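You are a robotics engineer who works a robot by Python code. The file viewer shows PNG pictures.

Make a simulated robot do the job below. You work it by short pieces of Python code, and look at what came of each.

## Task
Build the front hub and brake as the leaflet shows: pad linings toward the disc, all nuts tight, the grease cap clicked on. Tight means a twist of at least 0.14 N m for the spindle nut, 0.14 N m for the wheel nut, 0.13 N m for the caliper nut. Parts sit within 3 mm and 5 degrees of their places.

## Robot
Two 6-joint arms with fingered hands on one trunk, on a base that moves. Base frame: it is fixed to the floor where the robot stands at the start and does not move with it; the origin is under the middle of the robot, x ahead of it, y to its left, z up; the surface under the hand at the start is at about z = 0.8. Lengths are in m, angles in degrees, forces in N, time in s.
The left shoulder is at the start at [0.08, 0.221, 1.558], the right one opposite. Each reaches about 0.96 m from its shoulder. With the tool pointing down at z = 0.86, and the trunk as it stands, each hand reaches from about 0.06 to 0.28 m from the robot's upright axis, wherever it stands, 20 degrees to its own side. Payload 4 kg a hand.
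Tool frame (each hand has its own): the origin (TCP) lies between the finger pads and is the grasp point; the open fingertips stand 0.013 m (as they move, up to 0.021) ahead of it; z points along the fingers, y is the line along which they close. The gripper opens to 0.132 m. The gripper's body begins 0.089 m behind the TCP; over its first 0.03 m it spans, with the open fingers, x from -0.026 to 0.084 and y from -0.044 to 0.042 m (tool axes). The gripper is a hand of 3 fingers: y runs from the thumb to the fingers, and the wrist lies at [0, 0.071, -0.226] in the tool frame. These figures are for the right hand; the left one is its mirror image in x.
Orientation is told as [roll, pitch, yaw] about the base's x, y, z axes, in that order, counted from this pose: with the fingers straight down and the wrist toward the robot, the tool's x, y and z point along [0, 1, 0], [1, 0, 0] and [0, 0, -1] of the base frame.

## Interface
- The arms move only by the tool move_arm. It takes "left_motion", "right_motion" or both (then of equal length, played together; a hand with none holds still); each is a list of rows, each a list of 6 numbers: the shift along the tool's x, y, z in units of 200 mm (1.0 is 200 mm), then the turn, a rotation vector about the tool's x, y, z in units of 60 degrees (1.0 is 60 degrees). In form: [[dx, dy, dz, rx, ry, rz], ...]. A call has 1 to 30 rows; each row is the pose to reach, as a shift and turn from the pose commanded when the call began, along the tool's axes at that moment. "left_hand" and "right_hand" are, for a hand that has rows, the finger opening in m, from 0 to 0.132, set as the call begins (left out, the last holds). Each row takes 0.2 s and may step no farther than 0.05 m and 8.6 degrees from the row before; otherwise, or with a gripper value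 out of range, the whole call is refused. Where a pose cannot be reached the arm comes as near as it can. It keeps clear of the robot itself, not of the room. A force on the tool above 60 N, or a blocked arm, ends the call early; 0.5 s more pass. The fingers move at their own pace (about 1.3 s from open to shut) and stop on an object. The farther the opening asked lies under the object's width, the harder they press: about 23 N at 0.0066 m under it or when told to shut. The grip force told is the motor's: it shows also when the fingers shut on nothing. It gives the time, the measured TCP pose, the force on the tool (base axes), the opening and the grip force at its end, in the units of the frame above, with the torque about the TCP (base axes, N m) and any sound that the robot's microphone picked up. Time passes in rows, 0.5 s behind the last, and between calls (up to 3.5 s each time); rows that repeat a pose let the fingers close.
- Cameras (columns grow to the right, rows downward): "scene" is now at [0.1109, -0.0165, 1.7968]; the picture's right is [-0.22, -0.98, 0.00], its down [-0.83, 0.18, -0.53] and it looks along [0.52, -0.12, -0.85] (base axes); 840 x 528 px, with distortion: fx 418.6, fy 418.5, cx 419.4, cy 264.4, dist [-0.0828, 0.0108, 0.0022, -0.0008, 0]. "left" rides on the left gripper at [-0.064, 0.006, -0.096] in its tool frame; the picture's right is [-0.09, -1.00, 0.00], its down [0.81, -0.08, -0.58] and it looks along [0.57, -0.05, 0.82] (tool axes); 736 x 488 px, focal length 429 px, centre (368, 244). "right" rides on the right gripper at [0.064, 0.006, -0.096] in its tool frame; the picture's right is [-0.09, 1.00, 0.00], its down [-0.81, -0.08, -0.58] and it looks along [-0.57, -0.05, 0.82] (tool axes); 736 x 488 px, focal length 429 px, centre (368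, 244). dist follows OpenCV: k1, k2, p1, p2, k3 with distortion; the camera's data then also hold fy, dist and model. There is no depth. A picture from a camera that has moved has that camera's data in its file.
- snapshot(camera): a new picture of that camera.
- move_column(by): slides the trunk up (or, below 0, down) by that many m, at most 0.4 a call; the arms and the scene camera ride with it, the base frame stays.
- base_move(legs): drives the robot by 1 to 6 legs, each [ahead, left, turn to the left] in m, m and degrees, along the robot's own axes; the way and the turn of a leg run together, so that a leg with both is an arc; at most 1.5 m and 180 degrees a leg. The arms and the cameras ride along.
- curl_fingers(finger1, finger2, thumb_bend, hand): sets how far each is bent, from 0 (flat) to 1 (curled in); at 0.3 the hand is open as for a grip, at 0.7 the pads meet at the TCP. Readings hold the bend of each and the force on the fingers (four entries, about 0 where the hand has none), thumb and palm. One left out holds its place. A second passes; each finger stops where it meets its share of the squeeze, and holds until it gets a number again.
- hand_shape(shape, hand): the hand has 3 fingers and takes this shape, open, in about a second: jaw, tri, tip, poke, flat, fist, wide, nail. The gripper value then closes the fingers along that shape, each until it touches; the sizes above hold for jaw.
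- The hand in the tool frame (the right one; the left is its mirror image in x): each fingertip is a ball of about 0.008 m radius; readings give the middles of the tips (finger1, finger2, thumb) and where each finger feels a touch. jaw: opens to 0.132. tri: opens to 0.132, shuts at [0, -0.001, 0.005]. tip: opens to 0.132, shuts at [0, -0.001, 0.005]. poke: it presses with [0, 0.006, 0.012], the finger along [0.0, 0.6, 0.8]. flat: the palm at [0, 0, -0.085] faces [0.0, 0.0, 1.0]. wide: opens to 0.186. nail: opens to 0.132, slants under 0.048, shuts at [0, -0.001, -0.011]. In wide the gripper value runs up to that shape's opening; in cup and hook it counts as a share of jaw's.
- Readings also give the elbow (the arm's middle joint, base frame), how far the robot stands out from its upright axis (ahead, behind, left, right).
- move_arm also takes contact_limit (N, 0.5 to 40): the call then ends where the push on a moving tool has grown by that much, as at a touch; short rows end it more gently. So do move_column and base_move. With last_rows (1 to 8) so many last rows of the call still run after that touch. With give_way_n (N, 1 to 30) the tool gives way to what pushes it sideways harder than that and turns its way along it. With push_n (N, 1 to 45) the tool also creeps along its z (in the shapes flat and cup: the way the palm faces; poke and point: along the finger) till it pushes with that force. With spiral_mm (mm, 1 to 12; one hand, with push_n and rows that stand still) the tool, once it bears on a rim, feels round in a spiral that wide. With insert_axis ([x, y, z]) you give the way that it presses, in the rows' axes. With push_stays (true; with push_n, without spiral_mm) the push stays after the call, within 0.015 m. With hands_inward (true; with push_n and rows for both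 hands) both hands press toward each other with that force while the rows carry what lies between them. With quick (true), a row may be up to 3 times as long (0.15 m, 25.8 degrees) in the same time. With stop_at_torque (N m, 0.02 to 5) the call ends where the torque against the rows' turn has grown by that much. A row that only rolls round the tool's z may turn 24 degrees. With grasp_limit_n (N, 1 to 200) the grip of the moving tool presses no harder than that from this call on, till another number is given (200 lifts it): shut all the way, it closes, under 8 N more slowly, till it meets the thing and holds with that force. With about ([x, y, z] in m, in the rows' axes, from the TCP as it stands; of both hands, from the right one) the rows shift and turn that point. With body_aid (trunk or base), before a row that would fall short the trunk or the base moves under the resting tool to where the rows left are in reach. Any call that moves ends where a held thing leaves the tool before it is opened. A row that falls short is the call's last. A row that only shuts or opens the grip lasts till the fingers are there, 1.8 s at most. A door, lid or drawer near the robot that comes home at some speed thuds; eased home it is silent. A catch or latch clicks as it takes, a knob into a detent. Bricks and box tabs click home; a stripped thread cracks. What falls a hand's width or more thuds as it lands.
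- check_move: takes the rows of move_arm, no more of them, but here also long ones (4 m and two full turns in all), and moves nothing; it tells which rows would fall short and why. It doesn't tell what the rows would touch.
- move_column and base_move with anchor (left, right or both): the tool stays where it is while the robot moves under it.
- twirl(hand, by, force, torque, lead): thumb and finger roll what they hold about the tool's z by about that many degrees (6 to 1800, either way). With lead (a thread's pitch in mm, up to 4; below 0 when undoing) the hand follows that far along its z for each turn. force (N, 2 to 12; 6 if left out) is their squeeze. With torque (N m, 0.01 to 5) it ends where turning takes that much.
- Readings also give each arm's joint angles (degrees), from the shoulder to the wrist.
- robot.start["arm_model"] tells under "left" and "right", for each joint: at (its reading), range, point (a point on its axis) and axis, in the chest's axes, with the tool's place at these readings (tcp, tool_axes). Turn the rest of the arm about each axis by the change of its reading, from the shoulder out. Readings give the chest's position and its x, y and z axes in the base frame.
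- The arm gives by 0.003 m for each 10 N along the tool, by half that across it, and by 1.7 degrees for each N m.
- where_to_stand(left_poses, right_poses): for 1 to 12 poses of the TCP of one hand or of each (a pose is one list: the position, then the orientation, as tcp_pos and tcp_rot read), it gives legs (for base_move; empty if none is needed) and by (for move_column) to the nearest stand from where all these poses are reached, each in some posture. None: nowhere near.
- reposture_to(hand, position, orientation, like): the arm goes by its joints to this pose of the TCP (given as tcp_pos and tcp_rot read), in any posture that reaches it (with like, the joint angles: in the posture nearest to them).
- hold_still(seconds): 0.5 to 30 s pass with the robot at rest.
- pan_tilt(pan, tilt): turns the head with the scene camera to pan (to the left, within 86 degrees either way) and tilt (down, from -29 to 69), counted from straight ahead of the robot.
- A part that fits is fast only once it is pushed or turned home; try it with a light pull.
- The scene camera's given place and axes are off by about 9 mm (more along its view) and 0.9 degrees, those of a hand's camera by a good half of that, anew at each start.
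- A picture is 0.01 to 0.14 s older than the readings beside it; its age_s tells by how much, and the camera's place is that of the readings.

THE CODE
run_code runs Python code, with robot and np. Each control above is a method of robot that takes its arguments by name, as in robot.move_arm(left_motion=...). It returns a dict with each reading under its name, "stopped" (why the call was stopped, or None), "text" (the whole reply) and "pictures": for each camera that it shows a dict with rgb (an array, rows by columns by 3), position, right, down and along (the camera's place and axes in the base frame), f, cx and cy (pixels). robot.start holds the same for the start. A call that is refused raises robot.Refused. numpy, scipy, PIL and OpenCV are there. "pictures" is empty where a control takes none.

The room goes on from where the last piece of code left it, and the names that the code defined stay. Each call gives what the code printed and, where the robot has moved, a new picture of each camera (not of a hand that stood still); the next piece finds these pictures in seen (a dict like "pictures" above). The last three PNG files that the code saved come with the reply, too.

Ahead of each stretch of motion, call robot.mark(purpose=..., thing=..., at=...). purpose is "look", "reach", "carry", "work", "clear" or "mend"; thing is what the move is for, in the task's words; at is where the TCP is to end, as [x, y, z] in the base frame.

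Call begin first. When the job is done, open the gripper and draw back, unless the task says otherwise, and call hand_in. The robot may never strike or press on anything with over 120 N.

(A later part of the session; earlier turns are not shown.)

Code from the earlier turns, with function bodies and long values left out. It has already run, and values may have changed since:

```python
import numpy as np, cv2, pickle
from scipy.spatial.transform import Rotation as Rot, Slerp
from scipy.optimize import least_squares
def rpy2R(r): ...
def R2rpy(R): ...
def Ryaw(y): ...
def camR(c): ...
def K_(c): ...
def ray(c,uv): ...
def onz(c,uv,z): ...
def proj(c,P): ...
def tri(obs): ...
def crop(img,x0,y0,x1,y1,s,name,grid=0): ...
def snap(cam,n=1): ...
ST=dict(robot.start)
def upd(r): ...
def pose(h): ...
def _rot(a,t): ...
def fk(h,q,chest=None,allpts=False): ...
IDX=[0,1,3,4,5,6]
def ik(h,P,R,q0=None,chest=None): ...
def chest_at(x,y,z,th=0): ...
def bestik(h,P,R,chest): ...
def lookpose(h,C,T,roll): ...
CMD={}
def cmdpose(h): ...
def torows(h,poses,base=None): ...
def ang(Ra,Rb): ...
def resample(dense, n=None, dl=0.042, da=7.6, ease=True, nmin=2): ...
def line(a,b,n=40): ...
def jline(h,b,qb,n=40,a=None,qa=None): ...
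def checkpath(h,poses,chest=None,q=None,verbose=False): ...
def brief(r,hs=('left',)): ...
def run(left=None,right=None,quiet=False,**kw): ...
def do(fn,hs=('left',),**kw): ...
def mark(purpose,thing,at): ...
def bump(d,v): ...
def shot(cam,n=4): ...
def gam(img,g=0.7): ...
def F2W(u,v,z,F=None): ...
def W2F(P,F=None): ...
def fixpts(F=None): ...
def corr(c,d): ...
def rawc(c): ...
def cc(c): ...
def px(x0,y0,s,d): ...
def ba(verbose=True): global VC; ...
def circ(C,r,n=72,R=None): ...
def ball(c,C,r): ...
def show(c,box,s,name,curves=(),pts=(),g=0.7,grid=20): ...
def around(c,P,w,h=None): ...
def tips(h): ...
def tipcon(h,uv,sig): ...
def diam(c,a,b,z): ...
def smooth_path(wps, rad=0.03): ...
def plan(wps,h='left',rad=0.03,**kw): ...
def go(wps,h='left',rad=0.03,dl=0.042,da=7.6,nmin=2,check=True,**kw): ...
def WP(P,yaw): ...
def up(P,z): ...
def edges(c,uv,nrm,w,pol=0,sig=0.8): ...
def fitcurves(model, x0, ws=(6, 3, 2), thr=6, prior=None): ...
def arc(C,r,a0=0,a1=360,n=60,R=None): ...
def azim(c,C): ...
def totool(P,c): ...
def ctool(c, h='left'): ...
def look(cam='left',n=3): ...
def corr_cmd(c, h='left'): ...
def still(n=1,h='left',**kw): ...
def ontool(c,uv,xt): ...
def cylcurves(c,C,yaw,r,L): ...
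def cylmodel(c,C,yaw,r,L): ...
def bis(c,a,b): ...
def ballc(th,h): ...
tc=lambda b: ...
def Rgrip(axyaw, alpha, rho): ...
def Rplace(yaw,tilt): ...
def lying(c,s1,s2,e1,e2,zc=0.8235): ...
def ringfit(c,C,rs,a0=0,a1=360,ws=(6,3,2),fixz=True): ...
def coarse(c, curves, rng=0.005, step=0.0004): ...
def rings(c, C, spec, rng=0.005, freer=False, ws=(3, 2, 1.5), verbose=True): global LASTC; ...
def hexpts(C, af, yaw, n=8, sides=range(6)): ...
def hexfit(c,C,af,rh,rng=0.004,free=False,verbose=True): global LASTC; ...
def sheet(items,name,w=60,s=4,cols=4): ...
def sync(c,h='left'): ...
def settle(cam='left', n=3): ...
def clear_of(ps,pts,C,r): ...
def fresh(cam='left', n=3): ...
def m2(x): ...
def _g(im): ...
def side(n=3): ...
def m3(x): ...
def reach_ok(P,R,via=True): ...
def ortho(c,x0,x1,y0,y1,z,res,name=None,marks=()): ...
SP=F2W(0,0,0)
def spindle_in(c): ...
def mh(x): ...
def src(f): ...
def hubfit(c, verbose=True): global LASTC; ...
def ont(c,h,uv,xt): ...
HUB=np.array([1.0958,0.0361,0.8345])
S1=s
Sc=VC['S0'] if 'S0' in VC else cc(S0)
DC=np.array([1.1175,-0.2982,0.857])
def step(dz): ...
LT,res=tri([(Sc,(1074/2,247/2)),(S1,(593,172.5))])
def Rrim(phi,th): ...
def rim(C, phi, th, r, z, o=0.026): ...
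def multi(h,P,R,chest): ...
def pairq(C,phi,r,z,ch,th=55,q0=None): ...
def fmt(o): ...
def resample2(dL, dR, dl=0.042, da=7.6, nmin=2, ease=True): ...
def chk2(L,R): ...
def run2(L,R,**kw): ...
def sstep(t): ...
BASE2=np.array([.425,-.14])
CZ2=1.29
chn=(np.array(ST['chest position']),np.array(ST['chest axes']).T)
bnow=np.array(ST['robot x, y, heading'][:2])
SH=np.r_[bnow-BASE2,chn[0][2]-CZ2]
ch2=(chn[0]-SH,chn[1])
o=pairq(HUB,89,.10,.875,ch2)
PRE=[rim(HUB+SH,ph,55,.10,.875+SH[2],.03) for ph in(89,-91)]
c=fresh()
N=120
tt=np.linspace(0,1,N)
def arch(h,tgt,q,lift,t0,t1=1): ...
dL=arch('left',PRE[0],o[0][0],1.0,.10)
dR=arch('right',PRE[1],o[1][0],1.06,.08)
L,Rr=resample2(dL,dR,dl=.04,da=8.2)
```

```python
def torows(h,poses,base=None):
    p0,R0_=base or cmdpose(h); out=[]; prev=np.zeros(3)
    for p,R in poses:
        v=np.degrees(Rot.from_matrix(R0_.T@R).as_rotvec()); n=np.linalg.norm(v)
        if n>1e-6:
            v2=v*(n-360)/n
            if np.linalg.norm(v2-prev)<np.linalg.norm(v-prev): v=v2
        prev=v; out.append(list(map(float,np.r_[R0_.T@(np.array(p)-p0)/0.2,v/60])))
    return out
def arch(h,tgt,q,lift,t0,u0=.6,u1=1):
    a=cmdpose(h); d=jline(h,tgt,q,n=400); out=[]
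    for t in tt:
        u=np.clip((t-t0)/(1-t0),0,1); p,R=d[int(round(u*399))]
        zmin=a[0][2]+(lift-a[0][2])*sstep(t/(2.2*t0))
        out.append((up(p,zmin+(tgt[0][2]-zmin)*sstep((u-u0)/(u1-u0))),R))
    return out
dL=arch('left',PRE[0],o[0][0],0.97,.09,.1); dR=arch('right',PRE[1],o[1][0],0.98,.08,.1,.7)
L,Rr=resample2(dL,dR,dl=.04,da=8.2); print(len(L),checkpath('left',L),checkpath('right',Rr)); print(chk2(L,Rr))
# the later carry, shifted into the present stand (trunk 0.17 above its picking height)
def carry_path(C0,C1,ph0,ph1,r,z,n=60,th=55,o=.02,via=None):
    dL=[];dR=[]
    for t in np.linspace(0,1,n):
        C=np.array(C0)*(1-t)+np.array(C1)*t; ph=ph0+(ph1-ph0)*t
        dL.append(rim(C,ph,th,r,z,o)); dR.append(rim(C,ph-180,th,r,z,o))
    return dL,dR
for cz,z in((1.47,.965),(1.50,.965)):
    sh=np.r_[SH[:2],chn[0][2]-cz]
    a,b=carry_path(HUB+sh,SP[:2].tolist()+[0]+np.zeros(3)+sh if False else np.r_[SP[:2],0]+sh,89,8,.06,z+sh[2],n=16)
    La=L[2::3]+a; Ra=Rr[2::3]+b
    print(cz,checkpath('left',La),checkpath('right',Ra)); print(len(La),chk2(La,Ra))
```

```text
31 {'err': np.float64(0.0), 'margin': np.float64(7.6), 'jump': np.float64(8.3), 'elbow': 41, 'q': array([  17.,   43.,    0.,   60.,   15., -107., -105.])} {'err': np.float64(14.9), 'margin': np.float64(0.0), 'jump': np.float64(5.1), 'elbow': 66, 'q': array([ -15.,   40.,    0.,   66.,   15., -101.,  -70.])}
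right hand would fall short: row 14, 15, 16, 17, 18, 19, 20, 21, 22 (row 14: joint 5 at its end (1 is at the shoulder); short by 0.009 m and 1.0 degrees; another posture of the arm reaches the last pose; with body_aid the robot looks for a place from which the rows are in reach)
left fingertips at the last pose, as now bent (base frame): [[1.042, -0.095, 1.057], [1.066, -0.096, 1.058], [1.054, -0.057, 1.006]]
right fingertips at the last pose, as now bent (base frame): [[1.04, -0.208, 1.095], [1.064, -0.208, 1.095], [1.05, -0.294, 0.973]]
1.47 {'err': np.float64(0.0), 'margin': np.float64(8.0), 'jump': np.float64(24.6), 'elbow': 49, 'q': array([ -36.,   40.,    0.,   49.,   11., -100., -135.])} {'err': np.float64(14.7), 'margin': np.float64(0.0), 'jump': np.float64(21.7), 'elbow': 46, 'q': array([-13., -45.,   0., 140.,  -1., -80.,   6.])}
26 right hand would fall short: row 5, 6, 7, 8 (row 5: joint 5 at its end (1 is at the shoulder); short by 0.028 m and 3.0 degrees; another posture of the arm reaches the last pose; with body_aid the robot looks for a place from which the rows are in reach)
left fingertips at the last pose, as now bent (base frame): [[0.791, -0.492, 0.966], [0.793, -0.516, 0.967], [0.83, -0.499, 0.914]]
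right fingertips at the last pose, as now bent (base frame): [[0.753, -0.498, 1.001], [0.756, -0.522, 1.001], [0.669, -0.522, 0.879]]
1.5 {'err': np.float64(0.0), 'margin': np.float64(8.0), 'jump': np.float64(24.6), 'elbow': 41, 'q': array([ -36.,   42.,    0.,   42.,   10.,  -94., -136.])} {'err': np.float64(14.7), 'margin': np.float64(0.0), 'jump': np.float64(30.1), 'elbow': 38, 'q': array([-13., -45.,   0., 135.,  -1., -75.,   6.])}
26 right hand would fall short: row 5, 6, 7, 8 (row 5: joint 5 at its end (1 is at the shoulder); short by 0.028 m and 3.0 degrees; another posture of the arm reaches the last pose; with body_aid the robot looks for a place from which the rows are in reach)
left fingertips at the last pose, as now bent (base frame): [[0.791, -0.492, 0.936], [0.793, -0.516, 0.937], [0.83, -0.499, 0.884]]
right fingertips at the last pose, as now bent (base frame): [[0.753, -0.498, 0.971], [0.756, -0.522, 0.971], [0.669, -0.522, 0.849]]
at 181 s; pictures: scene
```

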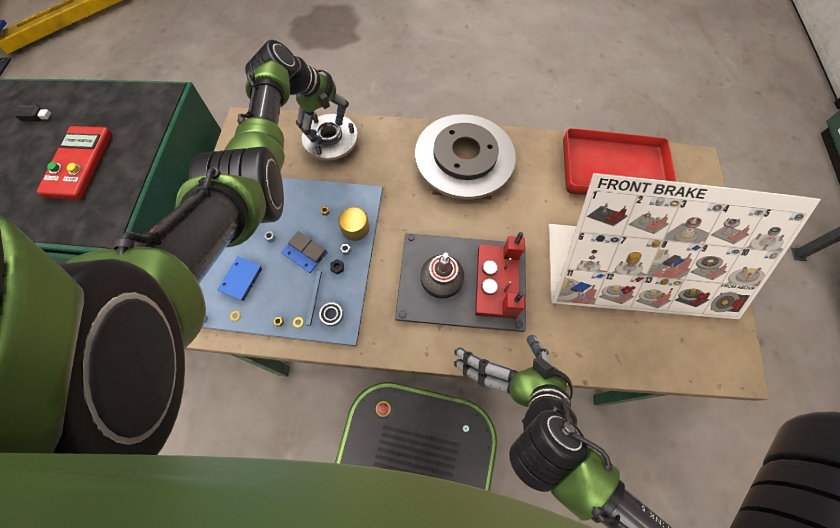

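```python
def lift_then_j(h,tgt,q,P1,t0,N=120,blend=.06):
    a=cmdpose(h); b=(np.array(P1,float),a[1]); qb=ik(h,*b)[0]
    d=jline(h,tgt,q,n=400,a=b,qa=qb); out=[]
    for t in np.linspace(0,1,N):
        u=np.clip((t-(t0-blend))/(1-(t0-blend)),0,1); p,R=d[int(round(u*399))]
        out.append((p+(a[0]-b[0])*(1-sstep(t/(t0+blend))),R))
    return out
dR=lift_then_j('right',PRE[1],o[1][0],[.66,-.425,.99],.12)
L,Rr=resample2(dL,dR,dl=.042,da=8.4); print(len(L),checkpath('left',L),checkpath('right',Rr)); print(chk2(L,Rr))
for a,b in list(zip(L,Rr))[::2]:
    low=min((b[0]+b[1]@np.array(v))[2] for v in([0,-.025,.005],[0,-.058,-.045],[0,.058,-.045],[.084,0,-.09],[0,-.046,-.1],[0,.046,-.1],[0,0,.015]))
    print(a[0],np.round(R2rpy(a[1])),b[0],np.round(R2rpy(b[1])),round(low,3))
q=ST['right_joint angles']; dm=9
for p,R in Rr:
    q=ik('right',p,R,q)[0]; pts=fk('right',q,allpts=True)
    dm=min(dm,min(np.linalg.norm(pts[i]+(pts[i+1]-pts[i])*t-LT) for i in range(2,7) for t in np.linspace(0,1,9)))
print('right arm to leaflet corner',dm)
```

```text
31 {'err': np.float64(0.0), 'margin': np.float64(7.6), 'jump': np.float64(8.3), 'elbow': 41, 'q': array([  17.,   43.,    0.,   60.,   15., -107., -105.])} {'err': np.float64(0.0), 'margin': np.float64(9.0), 'jump': np.float64(4.6), 'elbow': 66, 'q': array([ -15.,   40.,    0.,   66.,   15., -101.,  -70.])}
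every row is in reach
left fingertips at the last pose, as now bent (base frame): [[1.042, -0.095, 1.057], [1.066, -0.096, 1.058], [1.054, -0.057, 1.006]]
right fingertips at the last pose, as now bent (base frame): [[1.04, -0.208, 1.095], [1.064, -0.208, 1.095], [1.05, -0.294, 0.973]]
[1.0968 0.0385 0.8758] [  0.  -0. 142.] [ 0.6553 -0.4327  0.9312] [-45. -16. 119.] 0.921
[1.1036 0.0489 0.9349] [ -5.  -1. 134.] [ 0.6689 -0.4073  0.9416] [-41. -18. 117.] 0.93
[1.1182 0.0632 0.9689] [-14.  -5. 121.] [ 0.683  -0.3847  0.9319] [-38. -20. 114.] 0.92
[1.1351 0.072  0.9714] [-21.  -9. 108.] [ 0.6992 -0.3629  0.9097] [-34. -22. 112.] 0.896
[1.1527 0.0743 0.9746] [-27. -15.  95.] [ 0.7182 -0.3415  0.8928] [-31. -24. 109.] 0.879
[1.1691 0.0699 0.9795] [-31. -22.  82.] [ 0.7403 -0.3206  0.8808] [-28. -27. 107.] 0.866
[1.1825 0.0591 0.9857] [-34. -29.  69.] [ 0.7659 -0.3002  0.8736] [-24. -29. 105.] 0.857
[1.1912 0.0429 0.9928] [-36. -36.  55.] [ 0.7942 -0.2819  0.8718] [-21. -32. 103.] 0.855
[1.194  0.0228 1.0007] [-35. -42.  40.] [ 0.8257 -0.2655  0.8756] [-18. -34. 100.] 0.858
[1.19   0.0004 1.0085] [-33. -48.  23.] [ 0.858  -0.2527  0.8847] [-15. -37.  98.] 0.866
[ 1.1788 -0.0222  1.0164] [-28. -52.   4.] [ 0.8937 -0.2428  0.9002] [-12. -40.  96.] 0.88
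[ 1.1605 -0.0429  1.0234] [-22. -55. -17.] [ 0.9286 -0.2373  0.9203] [ -9. -43.  95.] 0.9
[ 1.136  -0.0596  1.0295] [-14. -57. -38.] [ 0.9647 -0.2361  0.9466] [ -6. -46.  93.] 0.925
[ 1.1064 -0.0709  1.0341] [ -7. -57. -60.] [ 0.9999 -0.2395  0.978 ] [ -4. -50.  91.] 0.956
[ 1.0736 -0.0754  1.0367] [ -2. -56. -80.] [ 1.0339 -0.2478  1.0148] [ -1. -53.  90.] 0.992
[ 1.0548 -0.0748  1.0371] [  0. -55. -91.] [ 1.0516 -0.2544  1.0371] [  0. -55.  89.] 1.014
right arm to leaflet corner 0.15094125943654937
at 181 s; pictures: scene
```

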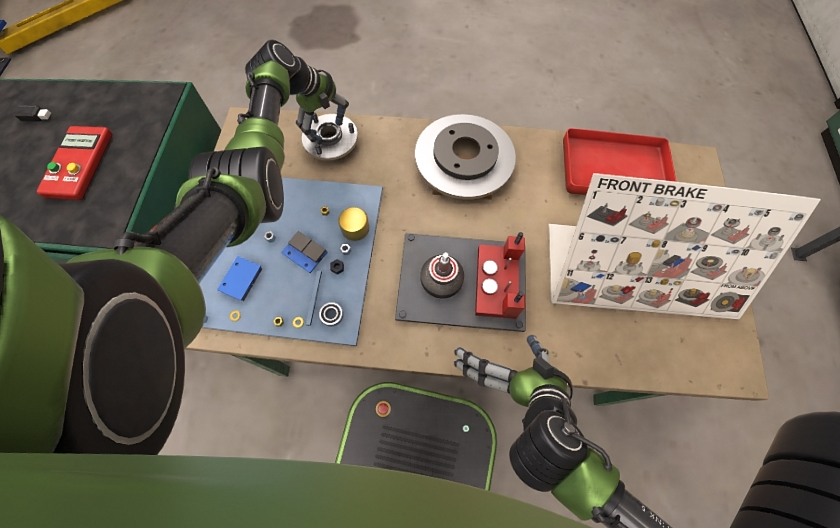

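```python
for lift,u0 in((.99,.75),(.985,.8)):
    dR=arch('right',PRE[1],o[1][0],lift,.08,u0,1)
    L,Rr=resample2(dL,dR,dl=.042,da=8.4); print(len(L),checkpath('right',Rr)); t=chk2(L,Rr); print(t[:150])
    if t.startswith('every'): break
for a,b in list(zip(L,Rr))[::2]:
    low=min((b[0]+b[1]@np.array(v))[2] for v in([0,-.025,.005],[0,-.058,-.045],[0,.058,-.045],[.084,0,-.09],[0,-.046,-.1],[0,.046,-.1],[0,0,.015]))
    print(a[0],np.round(R2rpy(a[1])),b[0],np.round(R2rpy(b[1])),round(low,3))
q=ST['right_joint angles']; dm=9
for p,R in Rr:
    q=ik('right',p,R,q)[0]; pts=fk('right',q,allpts=True)
    dm=min(dm,min(np.linalg.norm(pts[i]+(pts[i+1]-pts[i])*t-LT) for i in range(2,7) for t in np.linspace(0,1,9)))
print('right arm to leaflet corner',dm)
```

```text
31 {'err': np.float64(0.0), 'margin': np.float64(1.0), 'jump': np.float64(5.4), 'elbow': 66, 'q': array([ -15.,   40.,    0.,   66.,   15., -101.,  -70.])}
every row is in reach
left fingertips at the last pose, as now bent (base frame): [[1.042, -0.095, 1.057], [1.066, -0.096, 1.058], [1.054, -0.057, 1.0
[1.0968 0.0385 0.8758] [  0.  -0. 142.] [ 0.6541 -0.4348  0.9319] [-45. -16. 119.] 0.922
[1.1036 0.0489 0.9349] [ -5.  -1. 134.] [ 0.6615 -0.4215  0.975 ] [-42. -17. 117.] 0.964
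[1.1182 0.0632 0.9689] [-14.  -5. 121.] [ 0.6737 -0.4018  0.99  ] [-39. -19. 113.] 0.978
[1.1351 0.072  0.9714] [-21.  -9. 108.] [ 0.6898 -0.3792  0.99  ] [-35. -21. 110.] 0.977
[1.1527 0.0743 0.9746] [-27. -15.  95.] [ 0.7082 -0.3571  0.99  ] [-32. -23. 107.] 0.976
[1.1691 0.0699 0.9795] [-31. -22.  82.] [ 0.7308 -0.334   0.99  ] [-28. -25. 104.] 0.975
[1.1825 0.0591 0.9857] [-34. -29.  69.] [ 0.7566 -0.3117  0.99  ] [-24. -28. 101.] 0.974
[1.1912 0.0429 0.9928] [-36. -36.  55.] [ 0.785  -0.2913  0.99  ] [-21. -30.  99.] 0.973
[1.194  0.0228 1.0007] [-35. -42.  40.] [ 0.8171 -0.2725  0.99  ] [-17. -33.  97.] 0.972
[1.19   0.0004 1.0085] [-33. -48.  23.] [ 0.8517 -0.2569  0.99  ] [-14. -36.  95.] 0.971
[ 1.1788 -0.0222  1.0164] [-28. -52.   4.] [ 0.8882 -0.2451  0.99  ] [-11. -39.  93.] 0.97
[ 1.1605 -0.0429  1.0234] [-22. -55. -17.] [ 0.9246 -0.238   0.99  ] [ -8. -42.  91.] 0.97
[ 1.136  -0.0596  1.0295] [-14. -57. -38.] [ 0.9619 -0.2356  0.9976] [ -5. -46.  90.] 0.976
[ 1.1064 -0.0709  1.0341] [ -7. -57. -60.] [ 0.9988 -0.2386  1.0166] [ -3. -49.  89.] 0.994
[ 1.0736 -0.0754  1.0367] [ -2. -56. -80.] [ 1.0335 -0.2472  1.0338] [ -1. -53.  89.] 1.011
[ 1.0548 -0.0748  1.0371] [  0. -55. -91.] [ 1.0516 -0.2544  1.0371] [  0. -55.  89.] 1.014
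right arm to leaflet corner 0.15094125943794467
at 181 s; pictures: scene
```

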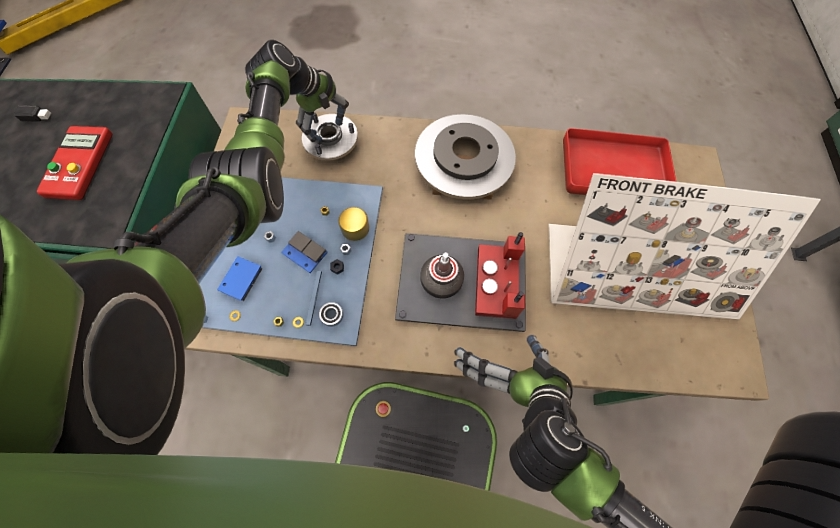

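```python
mark('mend','hub',PRE[0][0])
r=still(1,left_hand=0.072)
r=run(left=L[:15],right=Rr[:15],right_hand=0.03)
assert not r['stopped']
r=run(left=L[15:],right=Rr[15:],left_hand=0.03)
print(r['left_joint angles'],r['right_joint angles'],r['chest position'])
```

```text
t=182.7 stopped=None
 left pos [1.0956, 0.0376, 0.8544] rot [0.3, 0.1, 141.5] F [-1.1, -0.2, 0.6] T [0.0, 0.03, -0.01] open 0.0718 grip 0.0
 left_mean force: [0.86, 0.74, 0.9]
 right_mean force: [0.12, -0.24, -0.16]
 left joints allow a turn about the tool's z of: [10.0, -40.0]
t=187.1 stopped=None
 left pos [1.1899, 0.0439, 0.9922] rot [-36.0, -34.9, 55.7] F [-0.2, -0.2, -0.5] T [0.0, 0.01, 0.01] open 0.0714 grip 0.0
 right pos [0.7837, -0.293, 0.9892] rot [-20.9, -30.2, 99.4] F [-1.1, -0.3, 0.3] T [0.01, -0.03, 0.02] open 0.0291 grip 0.1
 left joints allow a turn about the tool's z of: [190.0, -140.0]
 right joints allow a turn about the tool's z of: [0.0, -110.0]
t=191.7 stopped=None
 left pos [1.0552, -0.0745, 1.0359] rot [-0.4, -55.5, -90.8] F [0.4, -0.4, 1.1] T [0.0, 0.02, 0.01] open 0.0300 grip 0.1
 right pos [1.0532, -0.2553, 1.0368] rot [0.0, -55.0, 89.2] F [-0.4, -0.4, 0.3] T [0.03, 0.02, 0.02] open 0.0291 grip 0.0
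 left joints allow a turn about the tool's z of: [80.0, -10.0]
 right joints allow a turn about the tool's z of: [40.0, -100.0]
[17.5, 42.1, 0.0, 62.2, 15.5, -108.8, -104.4] [-15.2, 38.9, 0.0, 68.3, 14.7, -102.3, -69.9] [0.3878, -0.339, 1.4302]
at 192 s; pictures: scene, right, left
```

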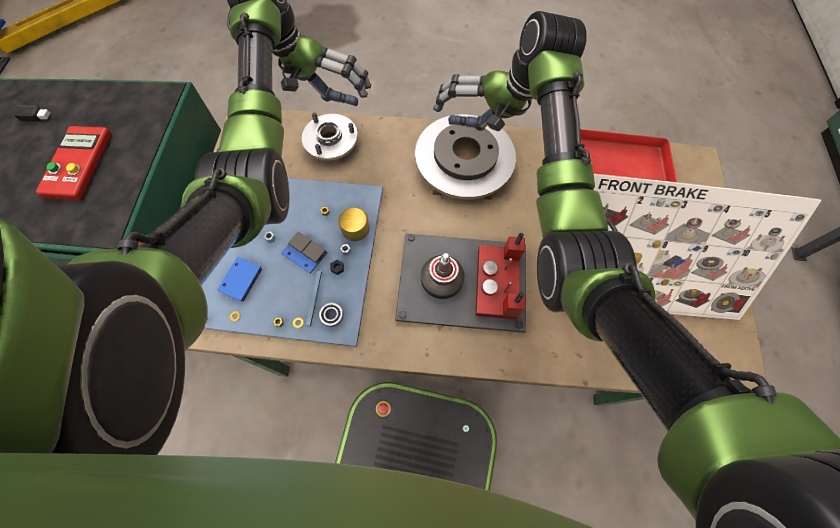

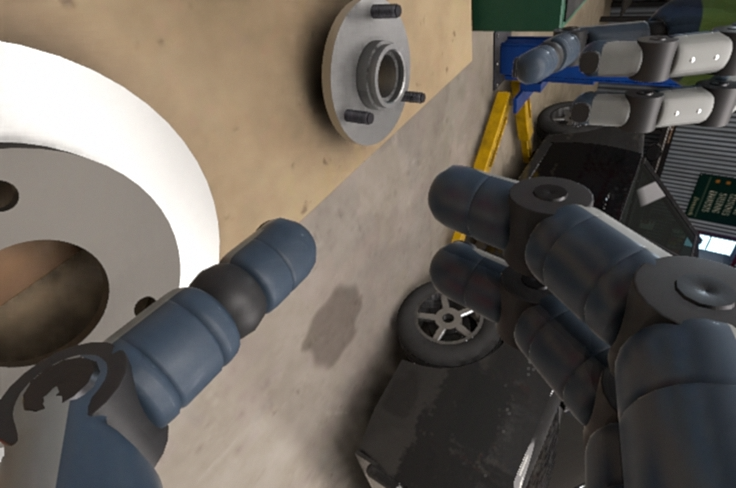

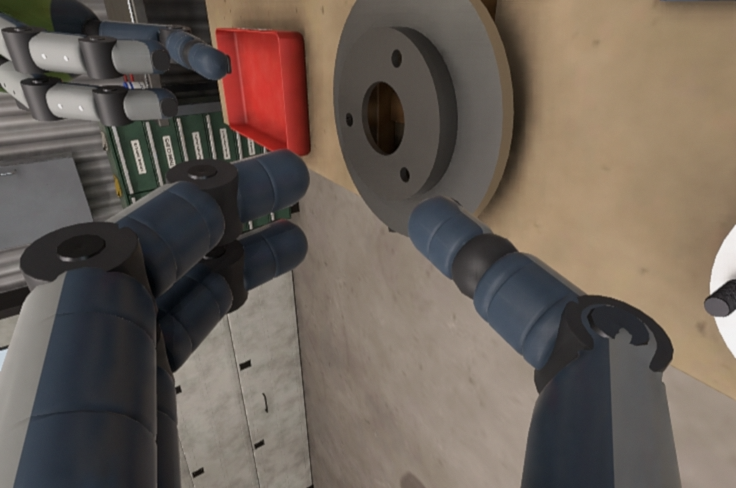

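```python
settle(); cL1=fresh('left',4); cR1=fresh('right',4)
show(cL1,(380,160,736,488),3.2,'a.png',[ball(cL1,t,.008) for t in tips('left')],g=.6)
show(cL1,(0,0,560,260),2.6,'b.png',[ball(cL1,t,.008) for t in tips('right')]+[circ(up(DC,z),r) for r,z in((.1195,.825),(.1195,.836),(.075,.857))],g=.7)
show(cR1,(280,0,736,200),3.2,'c.png',[ball(cR1,t,.008) for t in tips('left')]+[circ(up(HUB,z),r) for r,z in((.0677,.8345),(.0677,.8245),(.0288,.854))],g=.7)
print(ST['left_fingertips'],ST['right_fingertips'])
```

```text
[[-0.0118, 0.0219, 0.0052], [0.0122, 0.0225, 0.0051], [0.0003, -0.0241, 0.0036]] [[0.0123, 0.022, 0.0054], [-0.012, 0.0223, 0.0047], [0.0005, -0.0245, 0.0036]]
at 192 s; pictures: a.png, b.png, c.png
```

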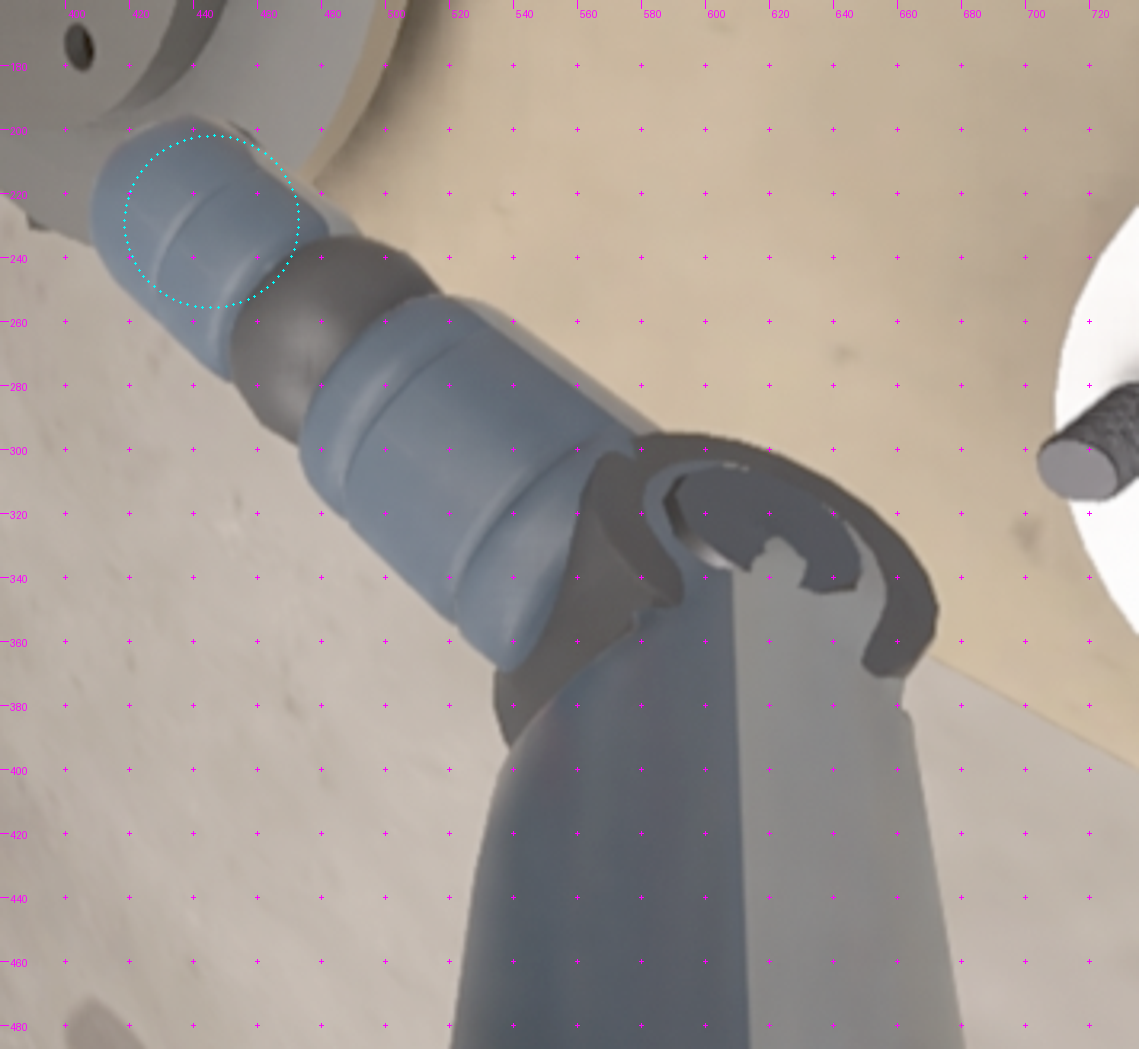

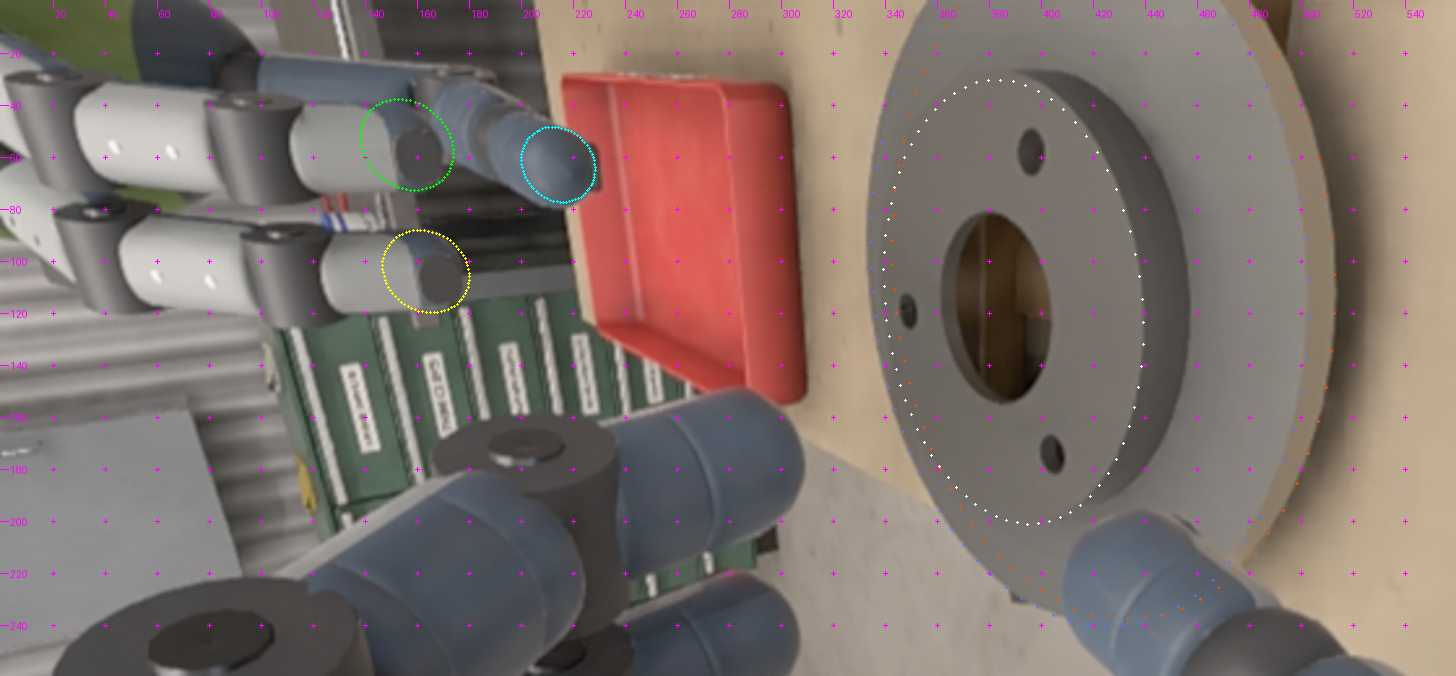

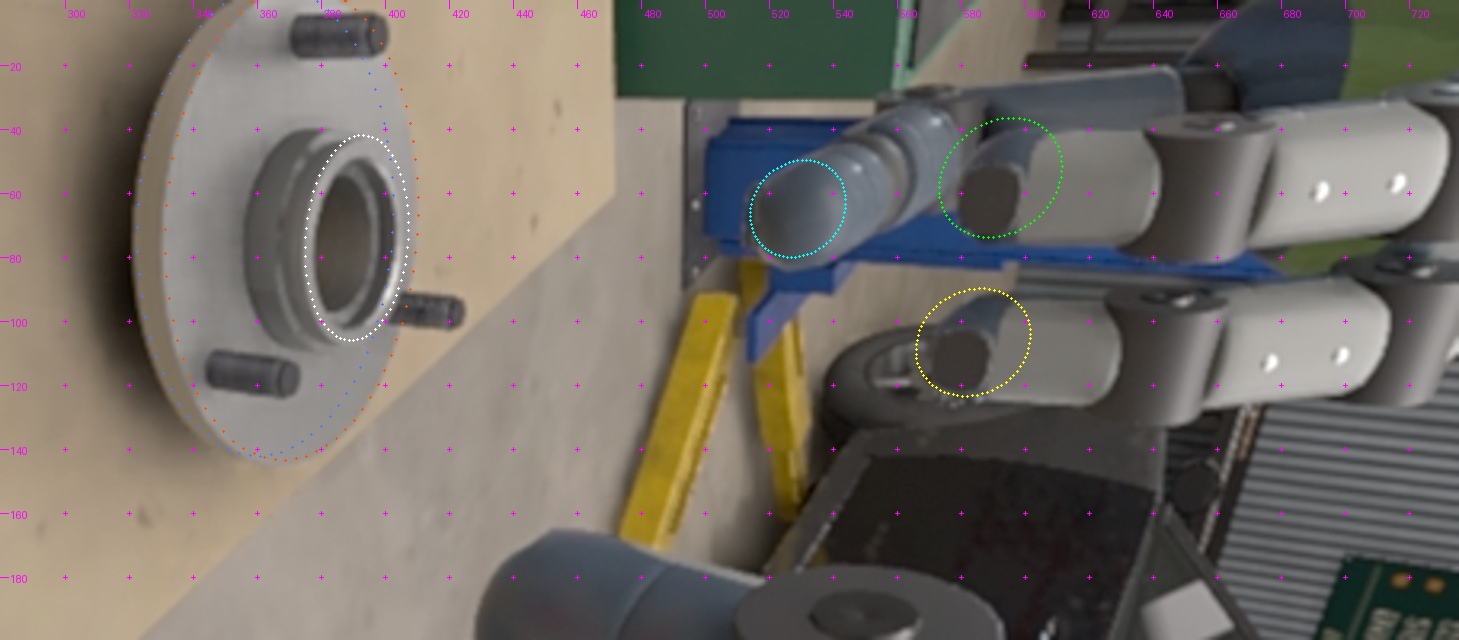

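```python
TH=[ont(cL1,'left',uv,xt) for uv,xt in(((437,224),0),((487,268),0),((617,325),-.0115))]; print(TH)
p,R=ctool(cL1); cam=R.T@(cL1['position']-p)
for P,rp in zip(TH,(28.5,35,52)): print('radius',rp/cL1['f']*((P-cam)@(R.T@cL1['along'])))
print('outer edge',[ont(cL1,'left',uv,0) for uv in((452,200),(490,229),(540,258),(585,293))])
print('knuckle',[ont(cL1,'left',uv,-.0105) for uv in((672,350),(655,315),(620,298))])
for th in(50,55,60):
    t=np.radians(th); print(th,[(round((P[1]-TH[0][1])*-np.cos(t)-(P[2]-TH[0][2])*np.sin(t),4),round((P[1]-TH[0][1])*np.sin(t)-(P[2]-TH[0][2])*np.cos(t),4)) for P in TH[1:]])
print([ont(cL1,'left',uv,xt) for uv,xt in(((282,177),-.012),((202,171),-.022),((80,247),-.023))])
def hubw(c,C0,verbose=True,rng=.004):
    az=azim(c,C0); return rings(c,C0,[(.0677,0,-70,70),(.0677,-.01,-70,70),(.0247,.0195),(.0288,.0195,100,260)],rng=rng,verbose=verbose)
hubw(cR1,HUB)
```

```text
[array([ 0.    , -0.0233,  0.0052]), array([ 0.    , -0.0338, -0.0147]), array([-0.0115, -0.0492, -0.0448])]
radius 0.008506896788932157
radius 0.009174205608116945
radius 0.009953531392663872
outer edge [array([ 0.    , -0.0304,  0.0207]), array([ 0.    , -0.0392,  0.0045]), array([ 0.    , -0.0502, -0.0086]), array([ 0.    , -0.0571, -0.0223])]
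knuckle [array([-0.0105, -0.0579, -0.0494]), array([-0.0105, -0.0599, -0.0402]), array([-0.0105, -0.0548, -0.0356])]
50 [(np.float64(0.022), np.float64(0.0047)), (np.float64(0.0549), np.float64(0.0123))]
55 [(np.float64(0.0223), np.float64(0.0028)), (np.float64(0.0558), np.float64(0.0074))]
60 [(np.float64(0.0225), np.float64(0.0008)), (np.float64(0.0562), np.float64(0.0025))]
[array([-0.012 ,  0.0222,  0.0045]), array([-0.022 ,  0.0366, -0.0149]), array([-0.023 ,  0.0462, -0.0463])]
rings [1.097  0.0341 0.8345] [] inl 131/240 med 0.33
at 192 s; pictures: none, as the robot has not moved
```

```python
HUB=np.array([1.0965,0.035,0.8345])
mid=(pose('left')[0]+pose('right')[0])/2; d=HUB[:2]-mid[:2]; th=np.radians(ST['robot x, y, heading'][2])
leg=[float(d[0]*np.cos(th)+d[1]*np.sin(th)),float(-d[0]*np.sin(th)+d[1]*np.cos(th)),0.0]; print(leg)
mark('reach','hub',rim(HUB,89,55,.10,1.015)[0])
r=do('base_move',hs=('left','right'),legs=[leg]); CMD.clear(); print(r['robot x, y, heading'],r['chest position'])
```

```text
[0.042997523511827986, 0.19975112758592836, 0.0]
t=194.2 stopped=None
 left pos [1.0967, 0.1237, 1.036] rot [-0.5, -55.5, -90.9] F [-0.9, 0.1, -0.1] T [0.04, 0.0, 0.03] open 0.0300 grip 0.0
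 right pos [1.0947, -0.056, 1.0359] rot [0.0, -55.1, 88.9] F [-0.3, -0.7, 0.4] T [-0.01, 0.03, 0.0] open 0.0291 grip 0.0
[0.4253, -0.138, 0.1] [0.43, -0.1364, 1.4298]
at 194 s; pictures: scene, right, left
```

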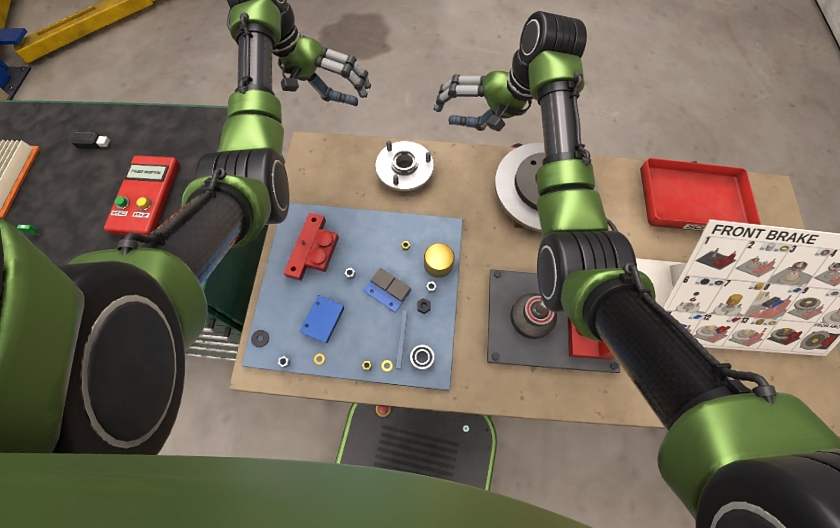

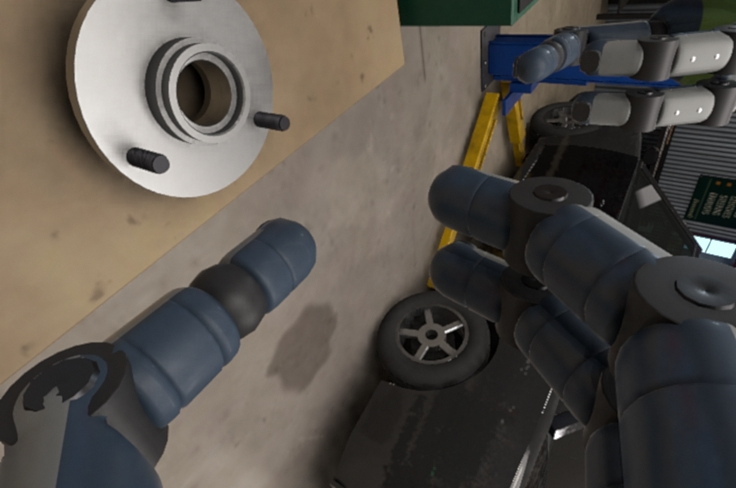

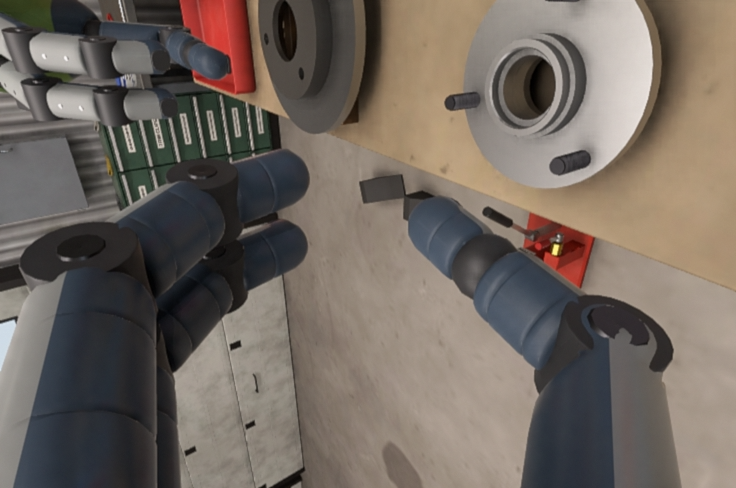

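```python
settle(); S10=look('scene',4); cL2=fresh('left',4); cR2=fresh('right',4)
mark('reach','hub',rim(HUB,89,55,.10,.875)[0])
r=do('move_column',hs=('left','right'),by=-0.14); CMD.clear(); print(r['chest position'])
```

```text
t=196.6 stopped=None
 left pos [1.098, 0.1258, 0.897] rot [-0.5, -55.5, -90.9] F [0.4, 0.4, -0.1] T [0.01, 0.04, 0.0] open 0.0300 grip 0.1
 right pos [1.093, -0.0547, 0.8967] rot [0.0, -55.1, 88.9] F [-0.6, -0.1, -0.4] T [0.04, -0.02, -0.02] open 0.0291 grip 0.1
[0.4302, -0.1368, 1.2907]
at 197 s; pictures: scene, right, left
```

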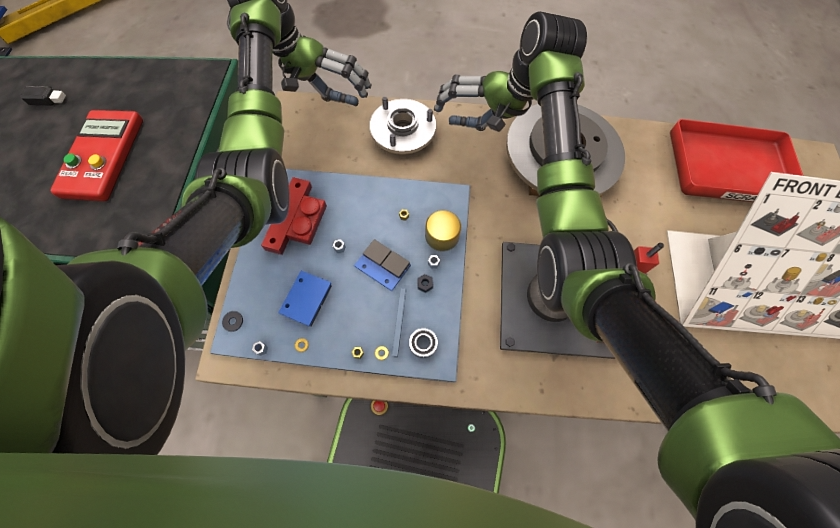

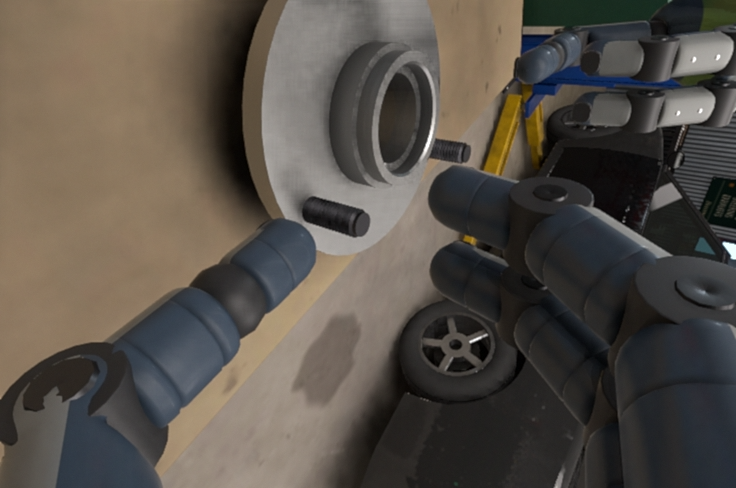

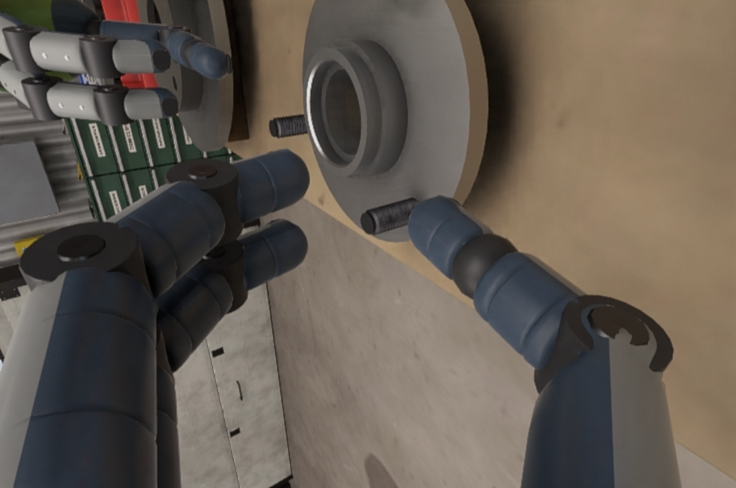

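```python
open('lib9.py','w').write('''
def handballs(h,ft=None):
    # spheres along the three digits, tool frame
    ft=np.array(ST[h+'_fingertips'] if ft is None else ft); out=[]
    for i,t in enumerate(ft):
        y=abs(t[1]); sg=1 if i<2 else -1; x=(0.012*np.sign(t[0]) if i<2 else 0)
        if i<2: J1=(np.interp(y,[.008,.0222,.0335,.074],[.025,.0366,.0454,.069]),-.015); J2=(np.interp(y,[.008,.0222,.0335,.074],[.041,.0462,.0511,.056]),-.047); J3=(.03,-.095)
        else: J1=(np.interp(y,[.008,.0235,.039,.075],[.021,.0338,.046,.069]),-.015); J2=(np.interp(y,[.008,.0235,.039,.075],[.042,.0492,.055,.056]),-.045); J3=(.03,-.095)
        P=np.array([[x,sg*y,t[2]],[x,sg*J1[0],J1[1]],[x,sg*J2[0],J2[1]],[x,sg*J3[0],J3[1]]]); rr=[.0087,.0098,.011,.011]
        for k in range(3):
            for s in np.linspace(0,1,6 if k<2 else 8): out.append(np.r_[P[k]*(1-s)+P[k+1]*s,rr[k]*(1-s)+rr[k+1]*s])
    return np.array(out)
def worldballs(h,pose_=None,ft=None):
    p,R=pose_ or pose(h); B=handballs(h,ft); return np.c_[p+B[:,:3]@R.T,B[:,3]]
def visible(c,P,B,pad=.002):
    o=np.array(c['position']); d=P-o; Lg=np.linalg.norm(d,axis=1); d=d/Lg[:,None]
    v=B[:,:3]-o; t=d@v.T; dist=np.sqrt(np.maximum((v*v).sum(1)[None]-t*t,0))
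    return ~((dist<B[:,3]+pad)&(t<Lg[:,None]+.003)&(t>0)).any(1)
def fitm(model,x0,B=None,ws=(6,3,2,1.5),thr=4,prior=None):
    # like fitcurves, leaving out what the fingers hide
    x=np.array(x0,float); x00=x.copy()
    for w in ws:
        obs=[]
        for c,P in model(x):
            uv=proj(c,P); T=np.gradient(uv,axis=0); n=np.c_[T[:,1],-T[:,0]]; n/=np.linalg.norm(n,axis=1)[:,None]+1e-12
            off,st=edges(c,uv,n,w,0); ok=(st>thr)&(((P-c['position'])@c['along'])>.02)
            if B is not None: ok&=visible(c,P,B)
            obs.append((uv+n*off[:,None],n,ok*1.))
        def f(y):
            r=[((proj(c,P)-o[0])*o[1]).sum(1)*o[2] for (c,P),o in zip(model(y),obs)]
            if prior is not None: r.append((y-x00)/np.array(prior))
            return np.concatenate(r)
        s=least_squares(f,x,loss='cauchy',f_scale=max(.4,w/5),x_scale='jac'); x=s.x
    r=f(x); wts=np.concatenate([o[2] for o in obs]); r=r[:len(wts)][wts>0]
    global LASTM; LASTM=[(c,P[o[2]>0]) for (c,P),o in zip(model(x),obs)]
    return x,'inl %d/%d med %.2f'%((np.abs(r)<.7).sum(),len(r),np.median(np.abs(r)))
def showm(c,box,s,name,g=.7,extra=None):
    P=np.vstack([P for cc_,P in LASTM if cc_ is c]+([extra] if extra is not None else [])); return show(c,box,s,name,[P],g=g)
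HD=dict(rf=.0677,tf=.010,r1=.0317,h1=.0112,r2=.0288,h2=.0195,r3=.0247,rs=.0566,hs=.0245,sr=.0047)
def hubcurves(c,x,D=None):
    # x: centre of the flange top, tilt about x and y (rad), stud angle (deg)
    D=D or HD; C=np.array(x[:3]); Rh=Rot.from_rotvec([x[3],x[4],0]).as_matrix(); az=azim(c,C)
    A=lambda r,dz,a0,a1,n=50: arc(C+Rh[:,2]*dz,r,az+a0,az+a1,n=n,R=Rh)
    o=[A(D['rf'],0,-140,140,120),A(D['rf'],-D['tf'],-55,55),A(D['r1'],0,-70,70,30),A(D['r1'],D['h1'],-80,80,30),A(D['r2'],D['h2'],-180,180,70),A(D['r3'],D['h2'],-180,180,70)]
    for k in range(3):
        t=np.radians(x[5]+120*k); S=C+Rh@np.array([D['rs']*np.cos(t),D['rs']*np.sin(t),0]); v=np.cross(Rh[:,2],c['position']-S); v/=np.linalg.norm(v)
        for sg in(1,-1): o.append(S+sg*.005*v+np.linspace(.004,D['hs']-.003,10)[:,None]*Rh[:,2])
    return [(c,P) for P in o]
def allballs(cs):
    return np.vstack([worldballs(h,ctool(cs[h],h)) for h in cs])
''')
exec(open('lib9.py').read())
settle(); settle('right'); cs={h:fresh(h,4) for h in('left','right')}; B=allballs(cs)
HW={}
for h,nm in(('left','a.png'),('right','b.png')):
    c=cs[h]; x0=np.r_[HUB,0,0,59.5]
    x0[:2]+=coarse(c,[P for _,P in hubcurves(c,x0)],.004,.0005)[:2]
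    x,q=fitm(lambda x:hubcurves(c,x),x0,B,prior=[.01,.01,.01,.003,.003,10]); HW[h]=x; print(h,x[:3],np.degrees(x[3:5]),x[5],q,'tool',ctool(c,h)[0],R2rpy(ctool(c,h)[1]))
    showm(c,(230,0,510,280),3.6,nm)
```

```text
left [1.0954 0.0376 0.8352] [-0.0522  0.4582] 57.9533223708822 inl 242/266 med 0.23 tool [1.0967 0.1252 0.8975] [ -0.4687 -55.6165 -90.8636]
right [1.0955 0.0341 0.8345] [0.0761 0.5208] 59.268667119900456 inl 248/287 med 0.29 tool [ 1.0935 -0.0562  0.8961] [  0.2236 -55.07    88.6816]
at 197 s; pictures: a.png, b.png
```

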